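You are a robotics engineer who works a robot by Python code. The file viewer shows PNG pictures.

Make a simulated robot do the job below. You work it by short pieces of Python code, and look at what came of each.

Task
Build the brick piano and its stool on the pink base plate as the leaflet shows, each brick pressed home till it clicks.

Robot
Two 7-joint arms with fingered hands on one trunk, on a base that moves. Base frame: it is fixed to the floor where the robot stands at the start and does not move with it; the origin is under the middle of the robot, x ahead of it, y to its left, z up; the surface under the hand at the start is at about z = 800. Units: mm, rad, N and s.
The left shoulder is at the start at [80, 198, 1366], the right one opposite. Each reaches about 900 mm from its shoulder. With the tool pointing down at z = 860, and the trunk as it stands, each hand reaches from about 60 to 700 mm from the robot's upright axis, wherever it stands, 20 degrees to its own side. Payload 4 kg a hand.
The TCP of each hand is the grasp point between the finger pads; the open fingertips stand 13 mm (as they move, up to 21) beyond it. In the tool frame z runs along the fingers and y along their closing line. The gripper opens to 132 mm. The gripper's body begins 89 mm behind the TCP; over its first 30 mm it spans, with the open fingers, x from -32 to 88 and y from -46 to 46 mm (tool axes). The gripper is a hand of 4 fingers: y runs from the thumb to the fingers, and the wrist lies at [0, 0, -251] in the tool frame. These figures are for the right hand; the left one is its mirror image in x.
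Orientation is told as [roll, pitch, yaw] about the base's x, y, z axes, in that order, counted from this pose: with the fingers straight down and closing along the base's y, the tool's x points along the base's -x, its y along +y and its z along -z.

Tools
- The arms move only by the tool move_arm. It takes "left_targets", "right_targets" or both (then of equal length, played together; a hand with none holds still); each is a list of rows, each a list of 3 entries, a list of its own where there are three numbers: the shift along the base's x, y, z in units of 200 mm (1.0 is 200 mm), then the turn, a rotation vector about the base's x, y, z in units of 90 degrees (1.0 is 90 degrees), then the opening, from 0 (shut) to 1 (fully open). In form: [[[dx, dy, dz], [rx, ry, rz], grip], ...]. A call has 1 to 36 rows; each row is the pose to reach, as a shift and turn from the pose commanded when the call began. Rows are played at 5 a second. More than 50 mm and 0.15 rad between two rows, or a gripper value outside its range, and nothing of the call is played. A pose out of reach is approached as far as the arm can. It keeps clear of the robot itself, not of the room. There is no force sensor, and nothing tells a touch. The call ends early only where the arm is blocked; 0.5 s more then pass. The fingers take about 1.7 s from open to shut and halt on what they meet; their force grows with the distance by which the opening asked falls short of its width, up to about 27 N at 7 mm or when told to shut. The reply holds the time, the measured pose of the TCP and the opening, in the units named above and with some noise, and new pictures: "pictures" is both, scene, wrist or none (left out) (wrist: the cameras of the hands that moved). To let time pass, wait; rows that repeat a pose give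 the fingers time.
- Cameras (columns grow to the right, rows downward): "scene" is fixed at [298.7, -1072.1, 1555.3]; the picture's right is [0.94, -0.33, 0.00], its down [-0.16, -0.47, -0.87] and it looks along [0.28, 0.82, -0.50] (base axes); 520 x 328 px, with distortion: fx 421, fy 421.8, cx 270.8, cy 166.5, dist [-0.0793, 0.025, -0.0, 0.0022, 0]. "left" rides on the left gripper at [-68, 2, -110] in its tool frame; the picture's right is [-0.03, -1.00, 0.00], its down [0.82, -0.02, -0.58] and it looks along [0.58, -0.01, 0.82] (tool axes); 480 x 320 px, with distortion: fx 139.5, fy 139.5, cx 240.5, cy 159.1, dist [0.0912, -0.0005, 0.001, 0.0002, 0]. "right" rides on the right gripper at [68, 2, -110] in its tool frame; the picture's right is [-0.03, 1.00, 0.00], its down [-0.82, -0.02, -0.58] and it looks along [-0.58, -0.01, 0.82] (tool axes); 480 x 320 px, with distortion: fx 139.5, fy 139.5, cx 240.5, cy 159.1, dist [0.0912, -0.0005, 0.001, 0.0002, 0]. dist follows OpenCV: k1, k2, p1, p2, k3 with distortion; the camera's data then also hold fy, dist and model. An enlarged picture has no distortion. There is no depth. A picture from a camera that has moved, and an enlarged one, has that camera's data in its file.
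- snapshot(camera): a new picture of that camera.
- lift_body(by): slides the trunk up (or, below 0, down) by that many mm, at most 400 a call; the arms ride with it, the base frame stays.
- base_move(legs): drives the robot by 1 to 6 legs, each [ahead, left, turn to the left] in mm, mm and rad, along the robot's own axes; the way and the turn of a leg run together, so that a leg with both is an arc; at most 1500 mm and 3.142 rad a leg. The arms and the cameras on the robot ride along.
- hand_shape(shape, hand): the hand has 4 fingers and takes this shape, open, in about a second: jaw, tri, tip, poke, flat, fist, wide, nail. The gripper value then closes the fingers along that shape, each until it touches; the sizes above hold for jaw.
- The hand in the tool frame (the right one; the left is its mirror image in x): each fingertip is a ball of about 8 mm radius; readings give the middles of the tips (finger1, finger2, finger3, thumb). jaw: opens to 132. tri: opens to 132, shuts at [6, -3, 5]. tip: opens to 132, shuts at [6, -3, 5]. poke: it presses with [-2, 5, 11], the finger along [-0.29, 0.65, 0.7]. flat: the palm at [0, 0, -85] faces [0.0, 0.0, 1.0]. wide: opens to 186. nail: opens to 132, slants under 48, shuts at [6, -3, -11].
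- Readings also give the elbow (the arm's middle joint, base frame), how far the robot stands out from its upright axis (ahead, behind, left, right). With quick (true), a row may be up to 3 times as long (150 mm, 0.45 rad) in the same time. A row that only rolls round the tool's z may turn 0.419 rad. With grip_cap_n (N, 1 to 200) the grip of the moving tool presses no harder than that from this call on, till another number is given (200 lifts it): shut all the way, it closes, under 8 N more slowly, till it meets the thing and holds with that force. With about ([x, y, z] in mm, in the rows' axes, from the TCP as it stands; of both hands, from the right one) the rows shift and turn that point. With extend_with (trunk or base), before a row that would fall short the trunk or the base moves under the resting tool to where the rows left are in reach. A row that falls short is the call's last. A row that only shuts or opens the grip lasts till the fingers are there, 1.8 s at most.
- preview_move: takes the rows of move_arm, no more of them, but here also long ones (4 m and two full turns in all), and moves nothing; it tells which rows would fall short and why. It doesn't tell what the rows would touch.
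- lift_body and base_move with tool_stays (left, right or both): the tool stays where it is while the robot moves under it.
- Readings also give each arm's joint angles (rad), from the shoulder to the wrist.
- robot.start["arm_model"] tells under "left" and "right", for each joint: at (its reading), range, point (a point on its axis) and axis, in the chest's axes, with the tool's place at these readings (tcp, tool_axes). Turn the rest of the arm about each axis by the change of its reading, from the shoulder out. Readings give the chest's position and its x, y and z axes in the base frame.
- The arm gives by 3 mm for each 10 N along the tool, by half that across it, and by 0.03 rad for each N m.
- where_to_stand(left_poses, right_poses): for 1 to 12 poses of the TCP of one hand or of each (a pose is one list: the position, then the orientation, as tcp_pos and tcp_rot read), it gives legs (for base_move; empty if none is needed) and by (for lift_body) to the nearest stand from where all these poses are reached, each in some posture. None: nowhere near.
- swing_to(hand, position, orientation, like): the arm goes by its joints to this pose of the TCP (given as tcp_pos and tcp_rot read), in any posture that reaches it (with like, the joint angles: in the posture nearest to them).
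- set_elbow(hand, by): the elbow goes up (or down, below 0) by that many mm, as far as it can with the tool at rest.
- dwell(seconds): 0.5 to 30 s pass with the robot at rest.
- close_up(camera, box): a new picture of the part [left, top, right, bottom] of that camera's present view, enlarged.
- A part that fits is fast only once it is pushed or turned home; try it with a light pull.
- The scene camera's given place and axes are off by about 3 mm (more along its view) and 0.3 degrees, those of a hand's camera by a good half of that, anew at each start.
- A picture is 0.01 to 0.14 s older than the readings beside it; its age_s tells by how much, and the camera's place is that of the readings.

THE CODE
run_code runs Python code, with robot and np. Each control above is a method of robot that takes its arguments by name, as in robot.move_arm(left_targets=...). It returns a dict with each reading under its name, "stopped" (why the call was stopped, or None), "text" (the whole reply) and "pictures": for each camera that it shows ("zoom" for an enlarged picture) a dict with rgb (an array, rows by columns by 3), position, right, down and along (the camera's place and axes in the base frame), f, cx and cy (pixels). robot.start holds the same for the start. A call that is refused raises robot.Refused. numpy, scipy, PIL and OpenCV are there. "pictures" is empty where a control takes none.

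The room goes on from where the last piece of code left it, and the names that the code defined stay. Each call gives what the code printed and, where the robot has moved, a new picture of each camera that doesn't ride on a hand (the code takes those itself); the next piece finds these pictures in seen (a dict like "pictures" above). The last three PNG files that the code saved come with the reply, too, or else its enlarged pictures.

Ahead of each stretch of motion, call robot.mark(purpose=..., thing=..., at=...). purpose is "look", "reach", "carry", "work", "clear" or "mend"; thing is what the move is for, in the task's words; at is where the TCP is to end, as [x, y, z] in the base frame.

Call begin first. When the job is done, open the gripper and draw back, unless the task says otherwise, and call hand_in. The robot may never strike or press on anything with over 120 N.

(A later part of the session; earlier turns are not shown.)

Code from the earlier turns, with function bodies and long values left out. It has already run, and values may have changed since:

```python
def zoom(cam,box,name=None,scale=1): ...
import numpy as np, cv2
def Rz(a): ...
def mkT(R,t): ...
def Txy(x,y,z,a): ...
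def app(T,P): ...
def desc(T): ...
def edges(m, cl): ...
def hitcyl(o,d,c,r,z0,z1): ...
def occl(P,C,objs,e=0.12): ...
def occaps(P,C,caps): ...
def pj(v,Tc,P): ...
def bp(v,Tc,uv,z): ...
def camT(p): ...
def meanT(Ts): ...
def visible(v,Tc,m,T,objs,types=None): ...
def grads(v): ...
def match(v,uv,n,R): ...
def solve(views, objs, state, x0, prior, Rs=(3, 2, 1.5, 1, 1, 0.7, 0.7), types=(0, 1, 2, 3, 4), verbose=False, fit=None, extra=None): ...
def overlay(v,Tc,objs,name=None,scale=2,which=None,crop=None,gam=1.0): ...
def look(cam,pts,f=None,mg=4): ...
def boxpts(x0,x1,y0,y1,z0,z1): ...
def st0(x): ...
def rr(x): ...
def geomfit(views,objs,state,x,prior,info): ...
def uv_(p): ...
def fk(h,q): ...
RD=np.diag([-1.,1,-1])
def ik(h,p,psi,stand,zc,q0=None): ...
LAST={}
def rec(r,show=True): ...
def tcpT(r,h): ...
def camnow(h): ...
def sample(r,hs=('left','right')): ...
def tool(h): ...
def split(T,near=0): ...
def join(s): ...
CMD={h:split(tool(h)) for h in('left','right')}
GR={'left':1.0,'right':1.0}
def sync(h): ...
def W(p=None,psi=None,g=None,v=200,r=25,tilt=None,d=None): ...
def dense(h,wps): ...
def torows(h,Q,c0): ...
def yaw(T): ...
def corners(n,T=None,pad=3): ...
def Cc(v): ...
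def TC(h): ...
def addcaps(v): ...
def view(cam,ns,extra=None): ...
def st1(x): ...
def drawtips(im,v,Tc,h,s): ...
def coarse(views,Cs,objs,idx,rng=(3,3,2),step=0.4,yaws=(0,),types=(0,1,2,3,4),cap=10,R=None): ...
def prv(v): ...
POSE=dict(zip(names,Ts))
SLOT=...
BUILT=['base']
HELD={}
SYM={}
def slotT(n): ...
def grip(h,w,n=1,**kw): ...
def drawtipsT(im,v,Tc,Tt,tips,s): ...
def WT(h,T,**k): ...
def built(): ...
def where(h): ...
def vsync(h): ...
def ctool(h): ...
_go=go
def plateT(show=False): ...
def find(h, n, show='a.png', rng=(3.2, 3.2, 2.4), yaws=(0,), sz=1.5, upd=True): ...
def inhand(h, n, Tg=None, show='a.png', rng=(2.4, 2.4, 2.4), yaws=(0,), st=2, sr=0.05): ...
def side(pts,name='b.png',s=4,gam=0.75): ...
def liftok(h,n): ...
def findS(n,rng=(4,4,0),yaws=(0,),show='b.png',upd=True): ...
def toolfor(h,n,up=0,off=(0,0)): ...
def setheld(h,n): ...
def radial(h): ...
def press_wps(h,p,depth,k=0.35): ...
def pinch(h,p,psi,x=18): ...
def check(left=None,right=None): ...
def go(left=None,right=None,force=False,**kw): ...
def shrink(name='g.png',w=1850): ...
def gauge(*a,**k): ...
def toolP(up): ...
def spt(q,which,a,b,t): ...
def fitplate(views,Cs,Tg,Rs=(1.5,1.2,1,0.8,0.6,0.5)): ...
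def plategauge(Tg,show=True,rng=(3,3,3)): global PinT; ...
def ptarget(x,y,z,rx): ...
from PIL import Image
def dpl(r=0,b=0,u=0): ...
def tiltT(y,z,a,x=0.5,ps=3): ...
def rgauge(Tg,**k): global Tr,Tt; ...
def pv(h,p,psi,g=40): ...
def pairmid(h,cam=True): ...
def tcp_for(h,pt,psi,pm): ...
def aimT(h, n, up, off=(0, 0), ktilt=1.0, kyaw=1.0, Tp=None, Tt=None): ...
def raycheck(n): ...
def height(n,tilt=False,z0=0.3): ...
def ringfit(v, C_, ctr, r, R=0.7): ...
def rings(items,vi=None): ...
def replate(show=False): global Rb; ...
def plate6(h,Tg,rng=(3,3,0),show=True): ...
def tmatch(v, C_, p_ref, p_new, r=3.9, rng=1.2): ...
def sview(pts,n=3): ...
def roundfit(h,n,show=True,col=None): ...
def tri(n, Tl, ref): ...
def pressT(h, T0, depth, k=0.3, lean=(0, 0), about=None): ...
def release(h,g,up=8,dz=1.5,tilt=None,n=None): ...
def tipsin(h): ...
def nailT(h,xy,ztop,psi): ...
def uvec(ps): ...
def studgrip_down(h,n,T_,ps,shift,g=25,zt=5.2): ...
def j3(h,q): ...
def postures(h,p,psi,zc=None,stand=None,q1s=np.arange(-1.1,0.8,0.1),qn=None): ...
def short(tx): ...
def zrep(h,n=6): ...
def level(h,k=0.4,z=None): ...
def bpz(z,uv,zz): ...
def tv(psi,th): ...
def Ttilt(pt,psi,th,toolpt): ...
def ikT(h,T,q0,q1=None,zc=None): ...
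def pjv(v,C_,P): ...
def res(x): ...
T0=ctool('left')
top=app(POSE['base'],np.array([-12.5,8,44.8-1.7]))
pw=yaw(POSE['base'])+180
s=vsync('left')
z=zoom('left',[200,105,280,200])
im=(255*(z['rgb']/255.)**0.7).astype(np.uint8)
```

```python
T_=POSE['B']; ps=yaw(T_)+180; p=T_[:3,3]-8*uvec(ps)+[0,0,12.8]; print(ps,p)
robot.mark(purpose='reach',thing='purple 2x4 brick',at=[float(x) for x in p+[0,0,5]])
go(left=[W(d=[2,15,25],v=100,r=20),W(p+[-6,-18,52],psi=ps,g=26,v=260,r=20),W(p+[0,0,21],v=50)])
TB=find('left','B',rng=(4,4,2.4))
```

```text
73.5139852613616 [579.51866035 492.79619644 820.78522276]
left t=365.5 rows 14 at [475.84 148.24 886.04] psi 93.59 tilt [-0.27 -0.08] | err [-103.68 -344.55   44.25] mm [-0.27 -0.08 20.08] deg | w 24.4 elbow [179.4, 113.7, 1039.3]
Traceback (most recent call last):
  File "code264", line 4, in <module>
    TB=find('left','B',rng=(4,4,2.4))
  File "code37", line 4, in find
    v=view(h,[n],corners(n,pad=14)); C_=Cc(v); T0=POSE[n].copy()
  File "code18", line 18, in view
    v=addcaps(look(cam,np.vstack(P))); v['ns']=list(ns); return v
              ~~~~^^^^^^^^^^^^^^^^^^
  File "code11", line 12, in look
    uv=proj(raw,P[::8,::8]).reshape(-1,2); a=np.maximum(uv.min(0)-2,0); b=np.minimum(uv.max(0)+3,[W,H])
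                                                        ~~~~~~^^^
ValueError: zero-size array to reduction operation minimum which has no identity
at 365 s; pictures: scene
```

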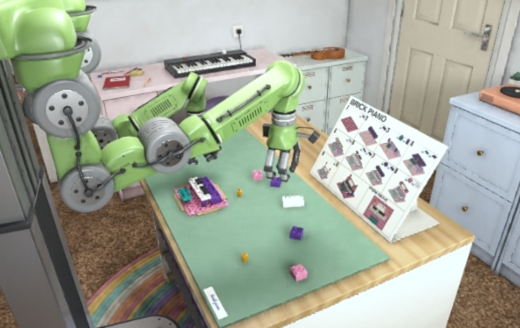

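```python
print(LAST['text'])
```

```text
clock: 365.5
left_tcp_pos: [473.3, 148.7, 886.2]
left_tcp_rot: [-0.004, 0.006, 1.634]
left_width: 24.4
left_shape: nail
left_fingertips: [[-18.3, 21.2, -11.4], [18.0, 20.9, -10.9], [18.5, -21.7, -11.0], [-17.7, -21.6, -10.1]]
left_joint angles: [0.119, -0.719, 1.293, 1.421, 2.051, 2.639, -1.157]
left_elbow: [179.4, 113.7, 1039.3]
left hand out of reach, approached as far as the arm can: row 4 (row 4: the arm would meet the robot's body; short by 32.0 mm and 0.035 rad)
right_tcp_pos: [629.5, -203.2, 1000.5]
right_tcp_rot: [-0.002, -0.005, 2.445]
right_width: 24.6
right_shape: nail
right_fingertips: [[17.3, 21.2, -10.4], [-18.1, 21.4, -10.1], [-18.4, -20.6, -11.2], [18.7, -21.5, -10.8]]
right_joint angles: [-0.166, 0.005, 1.564, 0.422, 2.051, 2.635, -1.792]
right_elbow: [339.5, -255.0, 1158.6]
left joints allow a turn about the tool's z of: [0.175, -4.363]
trunk travel left (down, up): [-694.0, 146.0]
robot x, y, heading: [90.8, -85.3, 0.01]
stands out: [615.0, 275.0, 328.0, 276.0]
chest position: [93.5, -86.3, 1294.1]
chest axes: [[1.0, 0.0069, -0.0017], [-0.0069, 1.0, -0.0002], [0.0017, 0.0002, 1.0]]
at 365 s; pictures: none, as the robot has not moved
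```

```python
sync('left'); GR['left']=26/132
def go(left=None,right=None,force=False,**kw):
    kw.setdefault('free',False)
    if not kw.get('preview') and not force:
        ok,tx=check(left,right)
        if not ok: raise RuntimeError(tx)
        pl={h:dense(h,w) for h,w in(('left',left),('right',right)) if w}
        N=max(1,int(np.ceil(max(t[-1] for _,t in pl.values())/0.2))); Q={}
        for h,(pts,t) in pl.items():
            n=max(1,int(np.ceil(t[-1]/0.2))); n=min(N,int(n*1.5)); tt=np.minimum(np.arange(1,N+1)/n,1)*t[-1]
            Q[h]=np.stack([np.interp(tt,t,pts[:,k]) for k in range(7)],1)[:36]
        tx=robot.preview_move(**{h+'_targets':torows(h,Q[h],CMD[h]) for h in Q})['text']
        if 'fall short' in tx: raise RuntimeError(tx)
    r=_go(left,right,**kw)
    if r and ('out of reach' in r['text'] or 'stopped in row' in r['text']):
        for h,w in(('left',left),('right',right)):
            if w: sync(h)
        raise RuntimeError([l for l in r['text'].split('\n') if 'reach' in l or 'stopped' in l])
    return r
go(left=[W([575,215,888],psi=90,tilt=[0,0],v=180,r=50),W(p+[0,-18,52],psi=ps,g=26,v=240,r=20),W(p+[0,0,21],v=50)])
TB=find('left','B',rng=(4,4,2.4))
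```

```text
left t=369.4 rows 13 at [580.69 496.61 843.81] psi 73.47 tilt [ 0.15 -0.07] | err [1.17 3.81 2.02] mm [ 0.15 -0.07 -0.04] deg | w 24.4 elbow [354.3, 282.0, 1100.5]
 view 0 obj 0 n 429 / 433 med 0.39 px (0.07 mm)
found B p=[580.60 496.86 805.35] rpy=[0.00 0.00 -106.39] vs map [-1.19 -3.61 -2.64] cmd-rep [-1.17 -3.81 -2.02] sd [0.05 0.09 0.2  0.  ] score 0.89
at 369 s; pictures: scene, a.png
```

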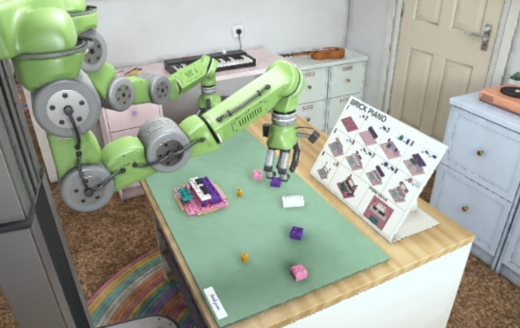

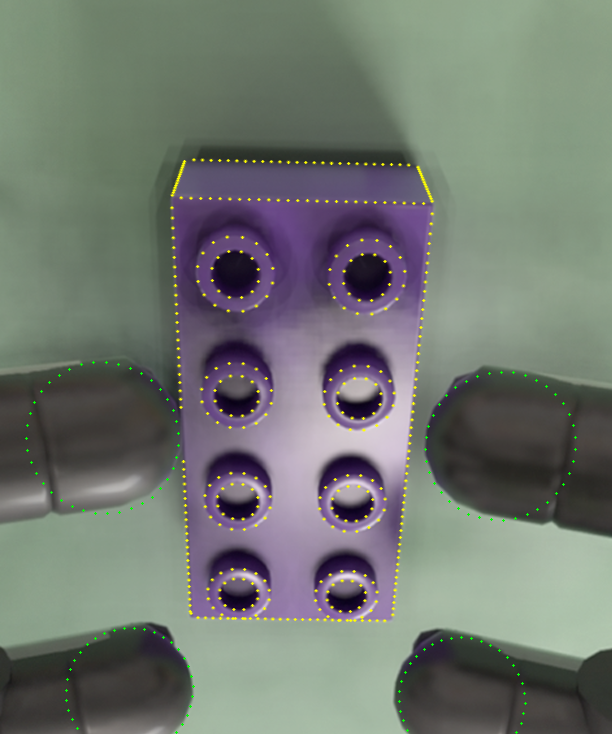

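```python
ps=yaw(TB)+180
studgrip_down('left','B',TB,ps,8,zt=4.9)
```

```text
left t=370.5 rows 4 at [578.29 490.31 825.99] psi 73.40 tilt [ 0.08 -0.06] | err [0.25 1.39 2.94] mm [ 0.08 -0.06 -0.21] deg | w 24.4 elbow [350.7, 280.1, 1094.6]
 view 0 obj 0 n 400 / 403 med 0.33 px (0.05 mm)
held B in tool p=[8.88 -0.65 -17.78] rpy=[-0.35 -0.31 -179.85] sd [0.11 0.13 0.16] [0.37 0.18 0.12] score 0.88
tips in part [[-9.3, -22.0, 29.1], [27.0, -21.8, 28.4], [27.6, 20.8, 28.8], [-8.6, 20.8, 28.1]]
at 371 s; pictures: scene, b.png
```

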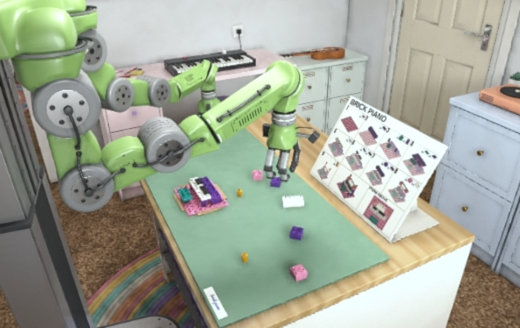

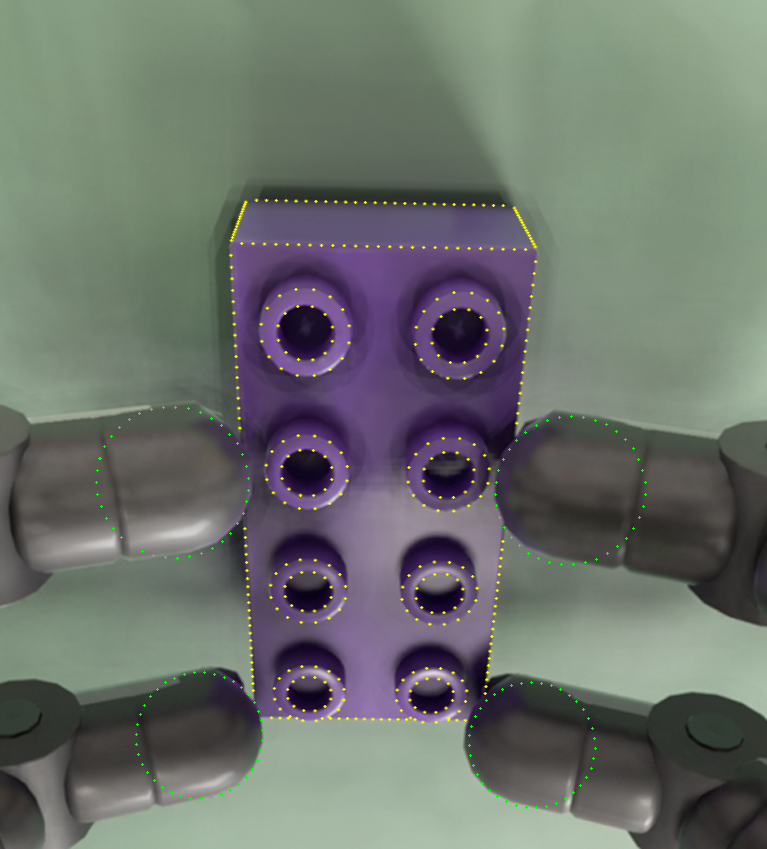

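```python
SYM['B']=0
r=grip('left',0,grip_cap_n=6)
robot.mark(purpose='carry',thing='purple 2x4 brick',at=[float(x) for x in toolfor('left','B',0)[:3,3]])
go(left=[W(d=[0,0,12],v=35)])
T=inhand('left','B',rng=(1.6,1.6,2.4),show='b.png'); tipsin('left'); print(desc(toolfor('left','B',0)))
```

```text
left t=371.4 width 19.6 tips [[-18.1, 18.0, -10.9], [17.5, 17.4, -11.5], [17.5, -17.6, -10.1], [-18.4, -16.7, -11.2]] off [0.65 2.53 2.66]
left t=372.2 rows 2 at [578.28 491.39 837.72] psi 73.40 tilt [-0.03 -0.06] | err [0.24 2.47 2.67] mm [-0.03 -0.06 -0.21] deg | w 19.4 elbow [350.9, 284.1, 1101.0]
 view 0 obj 0 n 343 / 350 med 0.34 px (0.05 mm)
held B in tool p=[8.78 0.26 -18.77] rpy=[-0.57 -0.24 -178.81] sd [0.11 0.14 0.18] [0.39 0.2  0.13] score 0.74
tips in part [[-9.6, -17.8, 29.5], [26.0, -18.0, 30.0], [26.8, 17.0, 28.9], [-9.1, 16.9, 30.2]]
p=[480.33 46.06 858.72] rpy=[-179.43 0.25 -83.06]
at 372 s; pictures: scene, b.png
```

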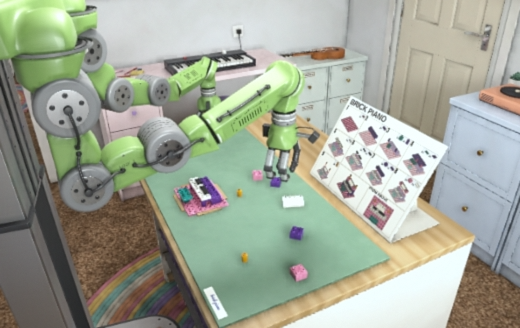

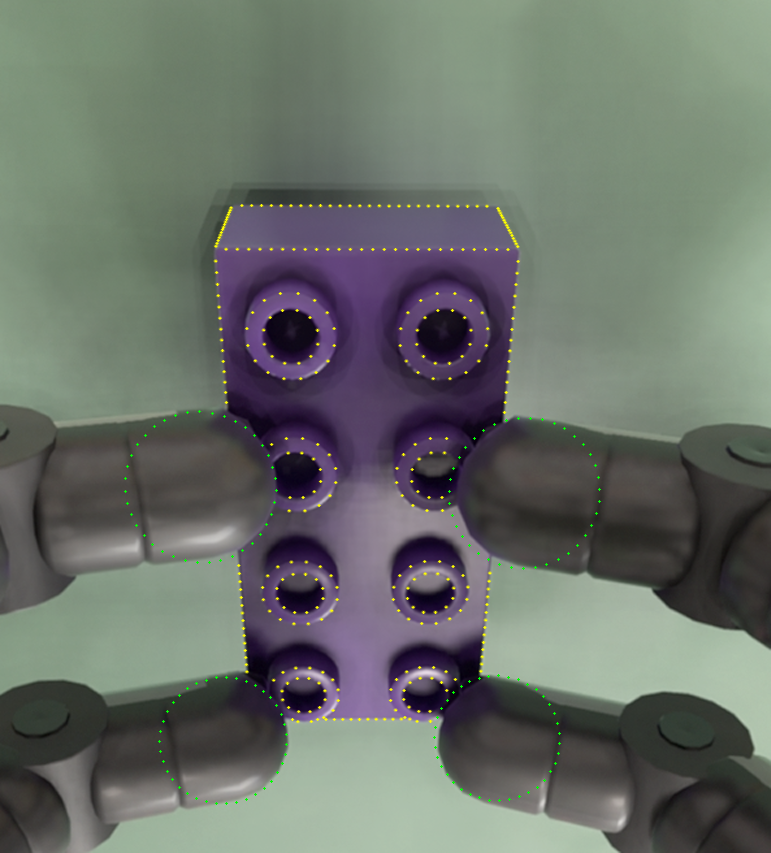

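```python
CMD['left'][:3]+=[0.3,2.0,2.5]
Tt=toolfor('left','B',10,off=(0,2.8)); p=Tt[:3,3]
go(left=[W([584,440,843],psi=76,v=90,r=25),W([570,200,868],psi=90,v=200,r=50),W(p+[16,14,8],psi=97,v=130,r=12),WT('left',Tt,v=45)])
E=gauge('left','B')
```

```text
left t=377.0 rows 18 at [483.45  48.32 868.76] psi 96.93 tilt [ 0.4  -0.16] | err [0.35 1.87 0.04] mm [ 0.09  0.37 -0.01] deg | w 19.3 elbow [191.3, 106.1, 1028.1]
GAUGE B off slot (right,back,up): p=[-2.17 3.66 10.18] rpy=[-0.33 0.18 -0.61] sd [0.1  0.13 0.13] [0.36 0.2  0.12] score 0.91
    [('left', 347, 355, 0.06), ('scene', 247, 298, 0.21)] scene shift [ 0.02 -0.12  0.  ]
    vision - cmd [0.41 2.14 0.04] [ 0.12  0.38 -0.09]
    in tool p=[8.85 0.00 -18.65] rpy=[-0.53 -0.24 -179.33]
at 377 s; pictures: scene, g.png
```

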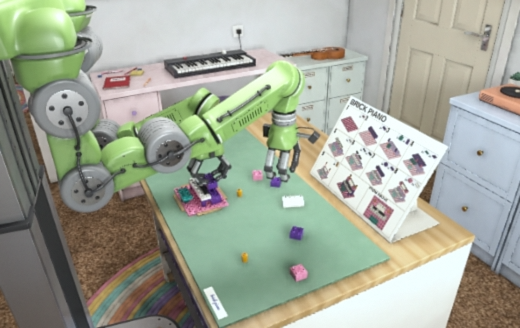

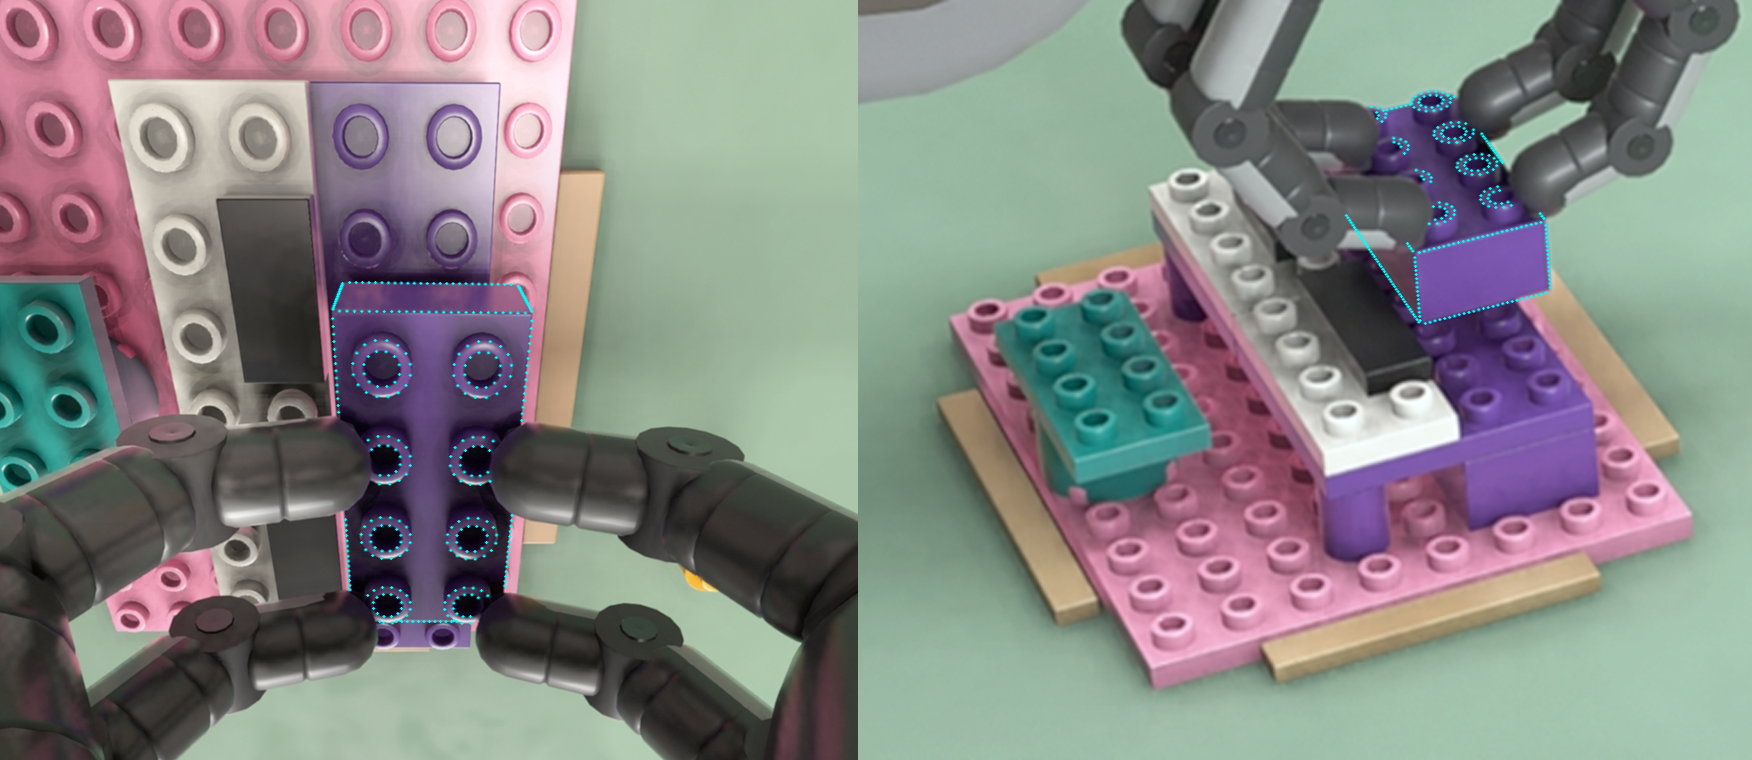

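```python
Tt=aimT('left','B',5.2,off=(0,0.5),ktilt=0.8)
go(left=[WT('left',Tt,v=18)])
E=gauge('left','B',show=False); Image.new('RGB',(8,8)).save('n.png')
```

```text
left t=377.8 rows 2 at [482.03  45.6  863.32] psi 97.39 tilt [ 0.4  -0.44] | err [ 1.34 -0.44 -0.47] mm [ 0.06 -0.02 -0.07] deg | w 19.3 elbow [185.1, 107.4, 1021.9]
GAUGE B off slot (right,back,up): p=[0.53 0.17 5.48] rpy=[-0.29 -0.01 -0.15] sd [0.1  0.15 0.13] [0.41 0.2  0.13] score 0.90
    [('left', 352, 359, 0.07), ('scene', 213, 253, 0.19)] scene shift [ 0.03 -0.12  0.  ]
    vision - cmd [-0.2  -0.54  0.32] [ 0.   -0.11 -0.09]
    in tool p=[8.82 0.11 -18.69] rpy=[-0.86 -0.27 -179.38]
at 378 s; pictures: scene, n.png
```

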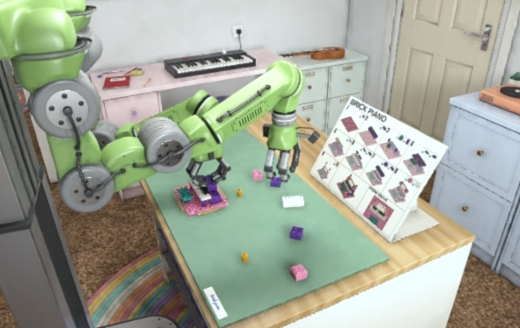

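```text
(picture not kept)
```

```python
Tt=aimT('left','B',2.3,off=(-0.1,-0.15),ktilt=0.6)
go(left=[WT('left',Tt,v=12)])
E=gauge('left','B',store=False)
```

```text
left t=378.5 rows 2 at [480.62  45.78 861.14] psi 97.29 tilt [ 0.14 -0.97] | err [ 0.56 -0.29  0.21] mm [-0.23 -0.27 -0.22] deg | w 19.3 elbow [185.7, 112.2, 1020.6]
GAUGE B off slot (right,back,up): p=[0.12 -0.26 3.44] rpy=[-0.26 0.46 -0.08] sd [0.1  0.15 0.13] [0.39 0.2  0.13] score 0.89
    [('left', 349, 356, 0.06), ('scene', 211, 248, 0.2)] scene shift [-0.01  0.18  0.  ]
    vision - cmd [-0.01 -0.44  0.96] [-0.2  -0.37 -0.09]
    in tool p=[9.12 0.26 -18.46] rpy=[-1.34 0.44 -179.38]
at 379 s; pictures: scene, g.png
```

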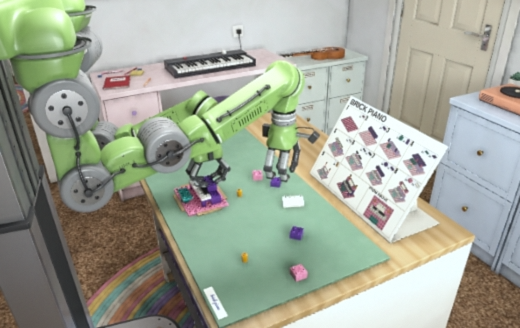

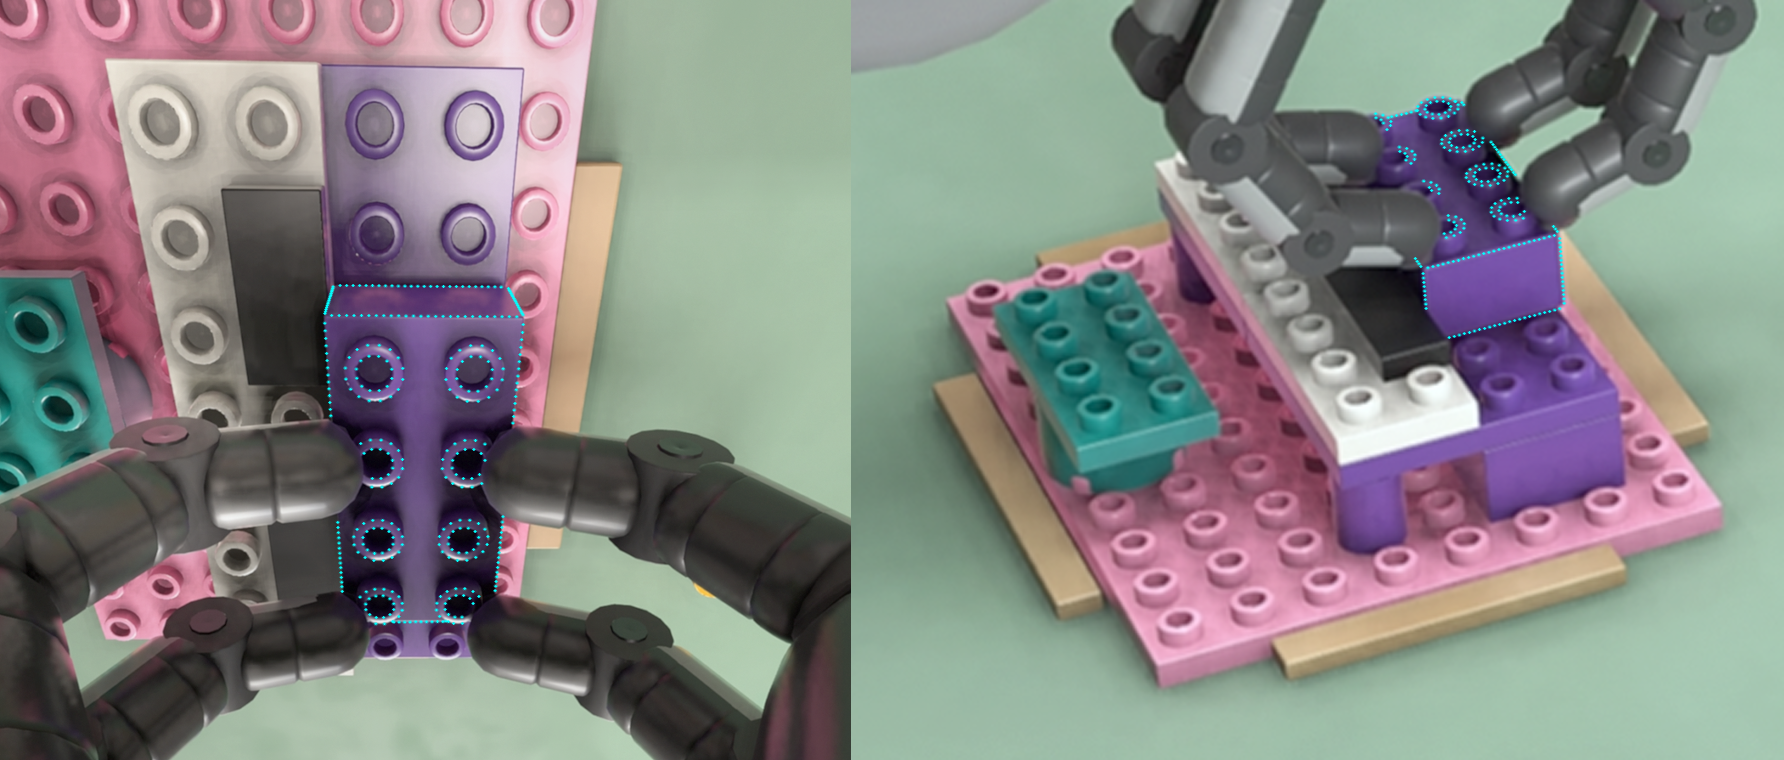

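```python
T0=ctool('left')
robot.mark(purpose='work',thing='purple 2x4 brick',at=[float(x) for x in toolfor('left','B',0)[:3,3]])
go(left=[WT('left',pressT('left',T0,18,k=0.25,lean=(-2.2,0.8)),v=25)])
E=gauge('left','B',Tg=slotT('B')@Txy(0,0,0.6,0),rng=(1.2,1.2,2),store=False); tipsin('left')
```

```text
left t=379.8 rows 4 at [479.81  45.69 855.07] psi 97.47 tilt [-1.72 -1.34] | err [ 4.16 -1.32 12.14] mm [ 0.2  -1.12 -0.06] deg | w 22.9 elbow [184.6, 109.6, 1015.7]
GAUGE B off slot (right,back,up): p=[0.13 -0.26 -0.04] rpy=[-0.44 -0.04 -0.03] sd [0.11 0.14 0.13] [0.37 0.2  0.12] score 0.91
    [('left', 344, 352, 0.06), ('scene', 204, 244, 0.19)] scene shift [-0.01  0.16  0.  ]
    vision - cmd [ 3.7  -1.54 13.28] [ 0.26 -1.21 -0.07]
    in tool p=[9.70 -0.45 -15.98] rpy=[-1.62 1.81 -179.37]
tips in part [[-9.6, -19.2, 28.1], [26.1, -18.9, 27.8], [26.9, 17.3, 29.7], [-9.0, 18.3, 29.4]]
at 380 s; pictures: scene, g.png
```

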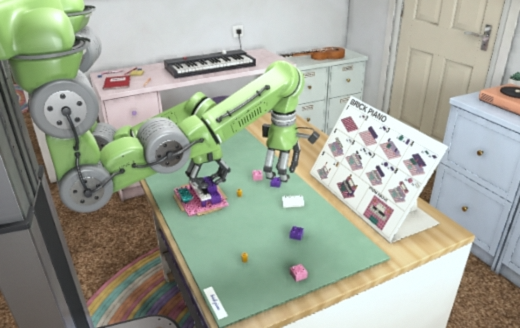

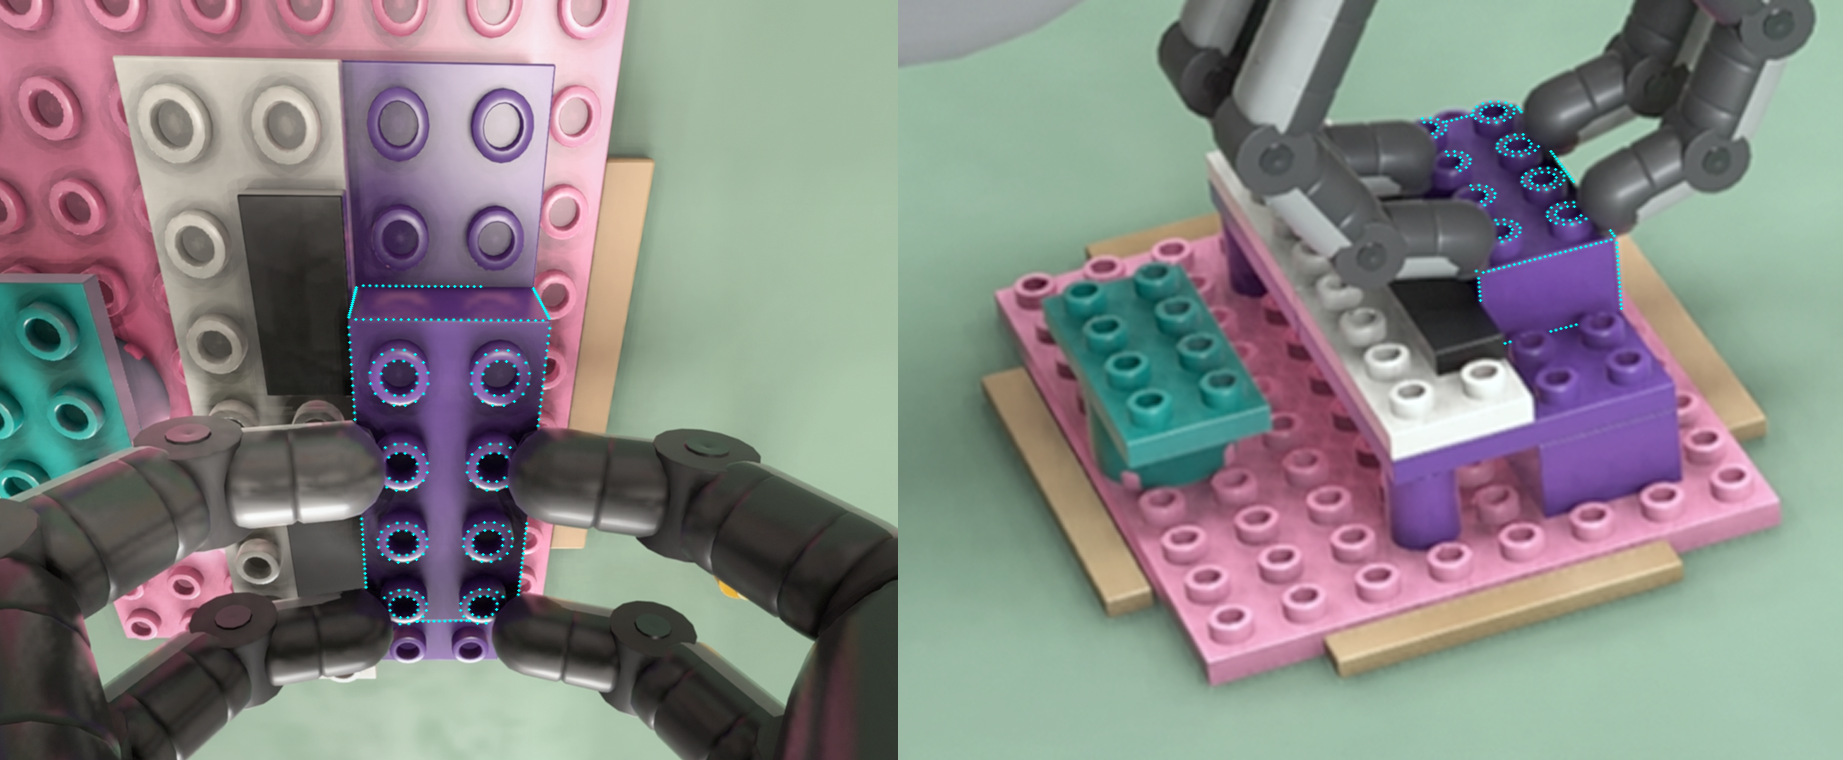

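```python
robot.mark(purpose='clear',thing='purple 2x4 brick',at=[float(x) for x in tool('left')[:3,3]+[0,0,12]])
release('left',32,up=10,dz=2.4)
HELD['left']=None
replate()
E=gauge('left','B',Tg=slotT('B'),rng=(1.2,1.2,1.6),store=False,show=False); height('B',tilt=True)
BUILT.append('B')
Image.new('RGB',(8,8)).save('n.png')
print(SLOT['pb'],SLOT['pa'],SLOT['kb'],SLOT['ka'],SLOT['g1'],SLOT['g2'])
```

```text
vision - cmd [ 3.7  -1.54 13.28] [ 0.26 -1.21 -0.07]
left t=380.8 rows 3 at [480.25  45.54 857.25] psi 97.48 tilt [-1.54 -1.36] | err [ 0.9   0.07 -1.37] mm [ 0.13  0.07 -0.05] deg | w 20.3 elbow [182.9, 108.9, 1017.5]
[[-18.4, 23.3, -11.6], [18.2, 23.3, -11.1], [18.0, -24.3, -10.2], [-18.0, -24.1, -11.1]]
left t=382.6 rows 2 at [478.32  44.13 865.9 ] psi 97.43 tilt [-1.65 -1.47] | err [-1.03 -1.34 -2.71] mm [ 0.02 -0.04 -0.09] deg | w 29.6 elbow [181.3, 110.0, 1020.9]
plate moved [-0.08 -0.3 ] deg -0.04 score 0.81 vs home p=[0.66 0.87 0.00] rpy=[0.00 0.00 -0.08]
GAUGE B off slot (right,back,up): p=[-0.00 -0.30 -0.02] rpy=[-0.49 0.09 0.07] sd [0.11 0.13 0.13] [0.35 0.21 0.11] score 0.90
    [('left', 428, 434, 0.06), ('scene', 300, 337, 0.16)] scene shift [ 0.03  0.05 -0.01]
    vision - cmd [-0.41 -0.89 -1.47] [-0.04 -0.15 -0.07]
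    in tool p=[10.73 -0.52 -26.86] rpy=[-1.81 2.01 -179.33]
HEIGHT B left+scene -0.01±0.09 tilt [0.35 0.09] | left -0.04±0.12 tilt [0.33 0.13] | scene -0.19±0.24 tilt [ 0.35 -0.72]
(-48, 32, 32) (48, 32, 32) (-48, 32, 51.2) (48, 32, 51.2) (-56, 40, 70.4) (56, 40, 70.4)
at 383 s; pictures: scene, n.png
```

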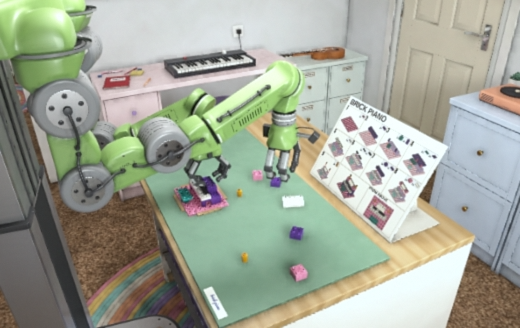

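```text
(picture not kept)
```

```python
def diagp(h,T_,ps,z):
    sg=1 if h=='left' else -1
    return T_[:3,3]+sg*18*uvec(ps)+[0,0,z]
T_=POSE['pb']; ps=yaw(T_)+135; p=diagp('left',T_,ps,17.7); print(ps,p)
robot.mark(purpose='reach',thing='purple 2x2 brick',at=[float(x) for x in p])
go(left=[W(d=[10,0,16],tilt=[0,0],v=80,r=12),W(p+[-22,0,48],psi=ps,g=34,v=200,r=22),W(p+[0,0,17],v=50)])
TB=find('left','pb',rng=(4,4,2.4),yaws=(-1.5,0,1.5))
```

```text
103.83201629093064 [697.11947715  63.42628501 825.68522276]
left t=385.2 rows 10 at [698.13  63.4  840.51] psi 103.80 tilt [-0.04 -0.19] | err [ 1.01 -0.02 -2.18] mm [-0.04 -0.19 -0.03] deg | w 32.7 elbow [389.6, 92.9, 1064.4]
 view 0 obj 0 n 303 / 316 med 0.31 px (0.06 mm)
found pb p=[700.64 45.93 809.55] rpy=[0.00 0.00 -31.26] vs map [-0.78 -0.02  1.56] cmd-rep [-1.01  0.02  2.18] sd [0.08 0.22 0.33 0.01] score 0.86
at 385 s; pictures: scene, a.png
```

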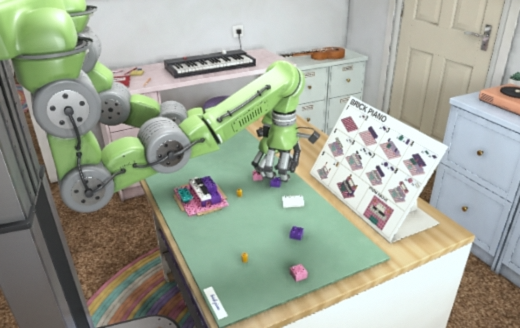

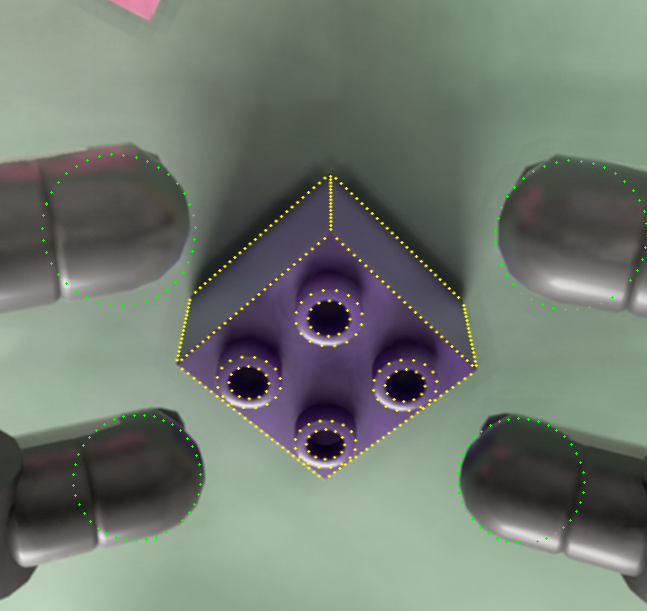

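```python
def diag_down(h,n,T_,ps,z=17.7):
    p=diagp(h,T_,ps,z)-0.3*radial(h)
    go(**{h:[W(p+[0,0,6],psi=ps,tilt=[0,0],v=30,r=1),W(p,v=18)]})
    T=inhand(h,n,T_,rng=(2,2,2.4),show='b.png',sr=0.02); tipsin(h)
ps=yaw(TB)+135
diag_down('left','pb',TB,ps)
```

```text
left t=386.4 rows 4 at [696.37  61.68 825.63] psi 103.82 tilt [-0.05 -0.2 ] | err [ 0.3  -1.76 -1.62] mm [-0.05 -0.2   0.08] deg | w 32.9 elbow [385.0, 92.0, 1058.7]
 view 0 obj 0 n 284 / 298 med 0.30 px (0.05 mm)
held pb in tool p=[-17.93 -1.19 -18.35] rpy=[-0.17 0.10 -135.03] sd [0.19 0.17 0.3 ] [0.32 0.33 0.29] score 0.86
tips in part [[-42.8, 7.5, 29.8], [-17.8, -17.8, 29.6], [16.3, 16.2, 29.3], [-8.6, 42.0, 29.3]]
at 386 s; pictures: scene, b.png
```

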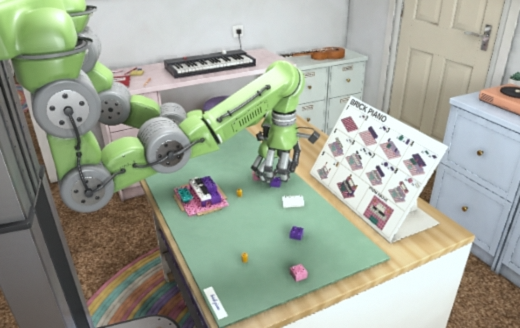

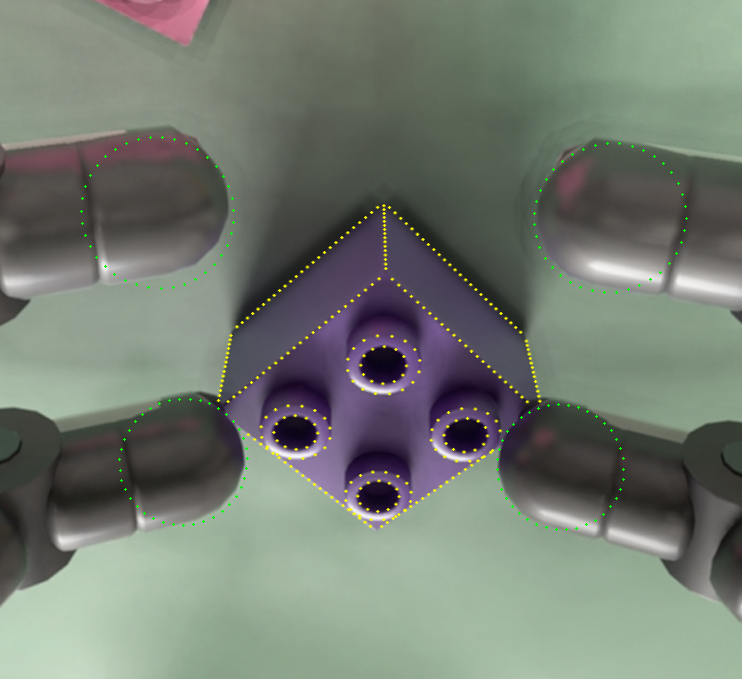

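```python
go(left=[W(d=-1.0*uvec(ps+90)+[0,0,-0.5],v=10)])
r=grip('left',17,grip_cap_n=5)
SYM['pb']=90
robot.mark(purpose='carry',thing='purple 2x2 brick',at=[float(x) for x in toolfor('left','pb',0)[:3,3]])
go(left=[W(d=[0,0,10],v=30)])
T=inhand('left','pb',rng=(2,2,2.4),yaws=(-2,0,2),show='b.png'); tipsin('left'); print(desc(toolfor('left','pb',0)),LAST['left_fingertips'])
```

```text
left t=386.9 rows 1 at [696.97  62.69 824.66] psi 103.84 tilt [ 0.  -0.2] | err [-0.07 -1.   -2.08] mm [ 0.   -0.2   0.09] deg | w 33.5 elbow [384.2, 91.4, 1057.6]
left t=392.1 width 21.3 tips [[-17.6, 10.5, -12.5], [17.9, 21.3, -10.8], [18.4, -20.7, -10.5], [-18.3, -17.3, -13.2]] off [ 0.53 -0.73 -1.82]
left t=392.9 rows 2 at [696.95  62.02 835.52] psi 103.90 tilt [-0.05 -0.2 ] | err [-0.09 -1.66 -1.23] mm [-0.05 -0.2   0.15] deg | w 21.2 elbow [386.2, 89.4, 1057.9]
 view 0 obj 0 n 234 / 238 med 0.30 px (0.05 mm)
held pb in tool p=[-17.06 -0.22 -19.08] rpy=[0.45 0.28 -134.89] sd [0.39 0.22 0.45] [0.35 0.51 0.29] score 0.91
tips in part [[-32.2, 17.2, 31.3], [-14.8, -15.5, 29.9], [15.3, 13.7, 29.5], [-13.0, 37.4, 31.9]]
p=[458.49 112.28 858.91] rpy=[179.88 -0.51 -37.02] [[-17.6, 10.5, -12.5], [17.9, 21.3, -10.8], [18.4, -20.7, -10.5], [-18.3, -17.3, -13.2]]
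at 393 s; pictures: scene, b.png
```

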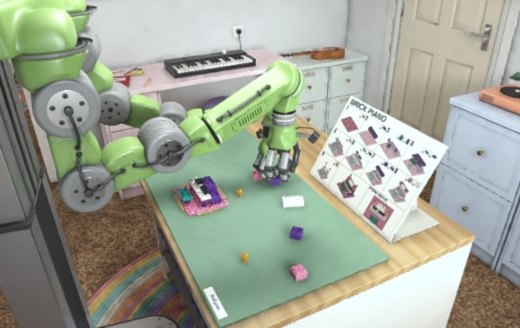

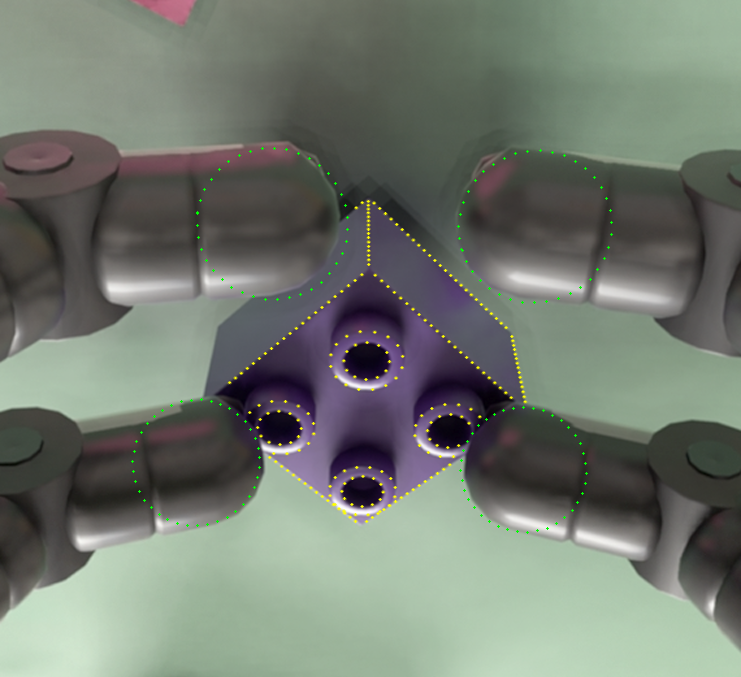

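```python
Tt=toolfor('left','pb',10,off=(-3,3)); p=Tt[:3,3]
go(left=[W(d=[-8,-2,26],v=70,r=15),W(p+dpl(-10,22,9),psi=140,v=170,r=15),WT('left',Tt,v=45)])
E=gauge('left','pb')
```

```text
left t=395.7 rows 11 at [460.45 114.43 869.78] psi 143.04 tilt [-0.43 -0.49] | err [-0.6  -1.24  0.87] mm [-0.02 -0.15  0.05] deg | w 21.0 elbow [167.4, 110.0, 1013.4]
GAUGE pb off slot (right,back,up): p=[-2.69 1.38 9.71] rpy=[-1.27 0.59 -0.33] sd [0.22 0.16 0.23] [0.34 0.44 0.27] score 0.83
    [('left', 227, 237, 0.05), ('scene', 124, 171, 0.19)] scene shift [-0.01 -0.05 -0.  ]
    vision - cmd [-0.81 -0.98 -0.25] [-0.19 -0.27  0.14]
    in tool p=[-16.08 -0.08 -19.20] rpy=[1.26 1.79 -135.33]
at 396 s; pictures: scene, g.png
```

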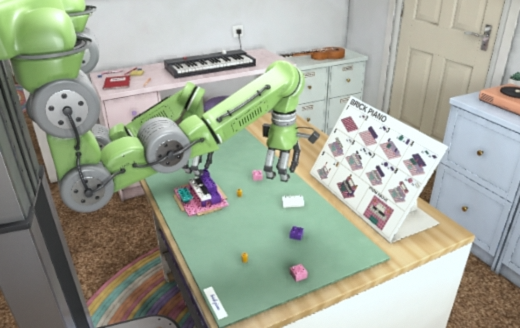

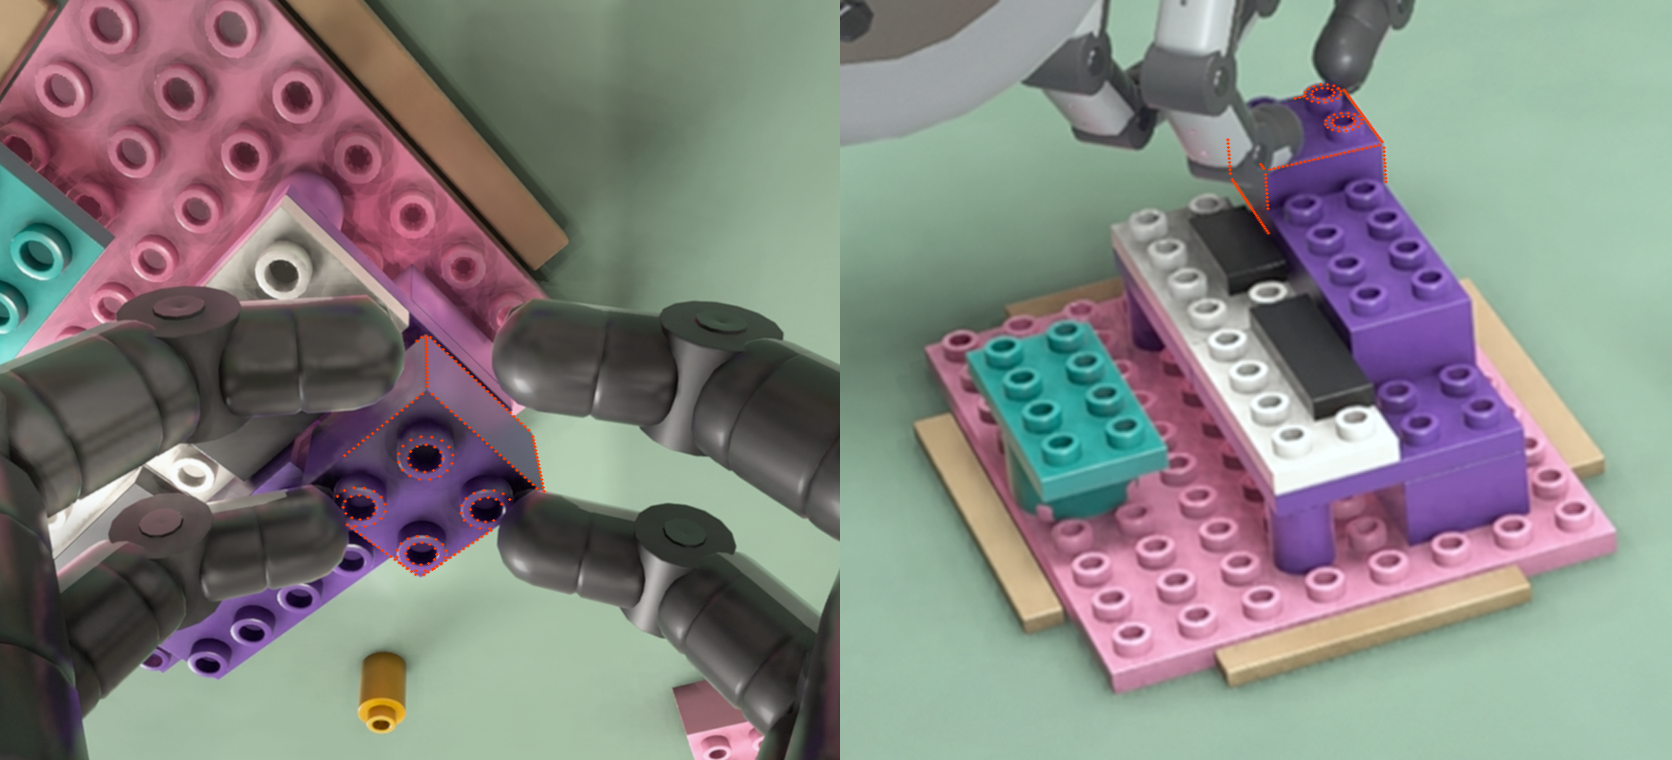

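```python
Tt=aimT('left','pb',5.2,off=(-0.4,0.4),ktilt=0.9)
go(left=[WT('left',Tt,v=18)])
E=gauge('left','pb',show=False); Image.new('RGB',(8,8)).save('n.png')
```

```text
left t=396.4 rows 2 at [459.97 114.01 864.64] psi 143.49 tilt [-0.89 -1.61] | err [0.83 1.68 0.83] mm [0.07 0.21 0.06] deg | w 21.0 elbow [159.4, 111.6, 1013.0]
GAUGE pb off slot (right,back,up): p=[-0.69 0.86 5.27] rpy=[-0.34 0.12 0.13] sd [0.25 0.16 0.23] [0.34 0.46 0.28] score 0.87
    [('left', 228, 237, 0.05), ('scene', 105, 143, 0.31)] scene shift [ 0.   -0.05 -0.  ]
    vision - cmd [0.44 0.31 0.16] [-0.11  0.08  0.12]
    in tool p=[-16.04 -0.11 -19.29] rpy=[1.42 1.90 -135.30]
at 396 s; pictures: scene, n.png
```

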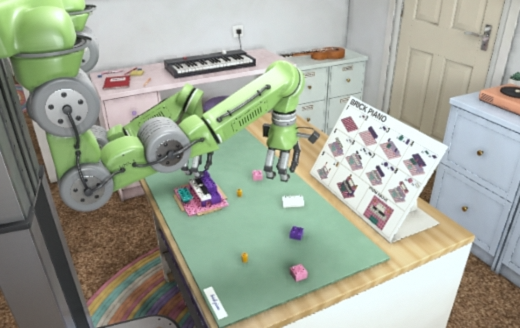

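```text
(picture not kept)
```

```python
Ta=aimT('left','pb',4.8,off=(0.1,-0.2),ktilt=0.6); Tt=aimT('left','pb',2.3,off=(0.15,-0.3),ktilt=0.6)
go(left=[WT('left',Ta,v=8,r=0.3),WT('left',Tt,v=12)])
E=gauge('left','pb',store=False)
```

```text
left t=397.1 rows 2 at [458.77 111.13 862.34] psi 143.50 tilt [-0.88 -1.71] | err [ 0.28 -0.57  1.4 ] mm [0.23 0.23 0.08] deg | w 21.0 elbow [159.1, 108.7, 1009.3]
GAUGE pb off slot (right,back,up): p=[0.08 -0.00 3.07] rpy=[0.20 0.04 -0.35] sd [0.25 0.16 0.22] [0.33 0.45 0.28] score 0.88
    [('left', 225, 235, 0.05), ('scene', 101, 130, 0.21)] scene shift [ 0.15  0.05 -0.  ]
    vision - cmd [ 0.3  -0.05  0.54] [0.04 0.1  0.04]
    in tool p=[-15.97 -0.22 -19.03] rpy=[1.36 1.48 -135.70]
at 397 s; pictures: scene, g.png
```

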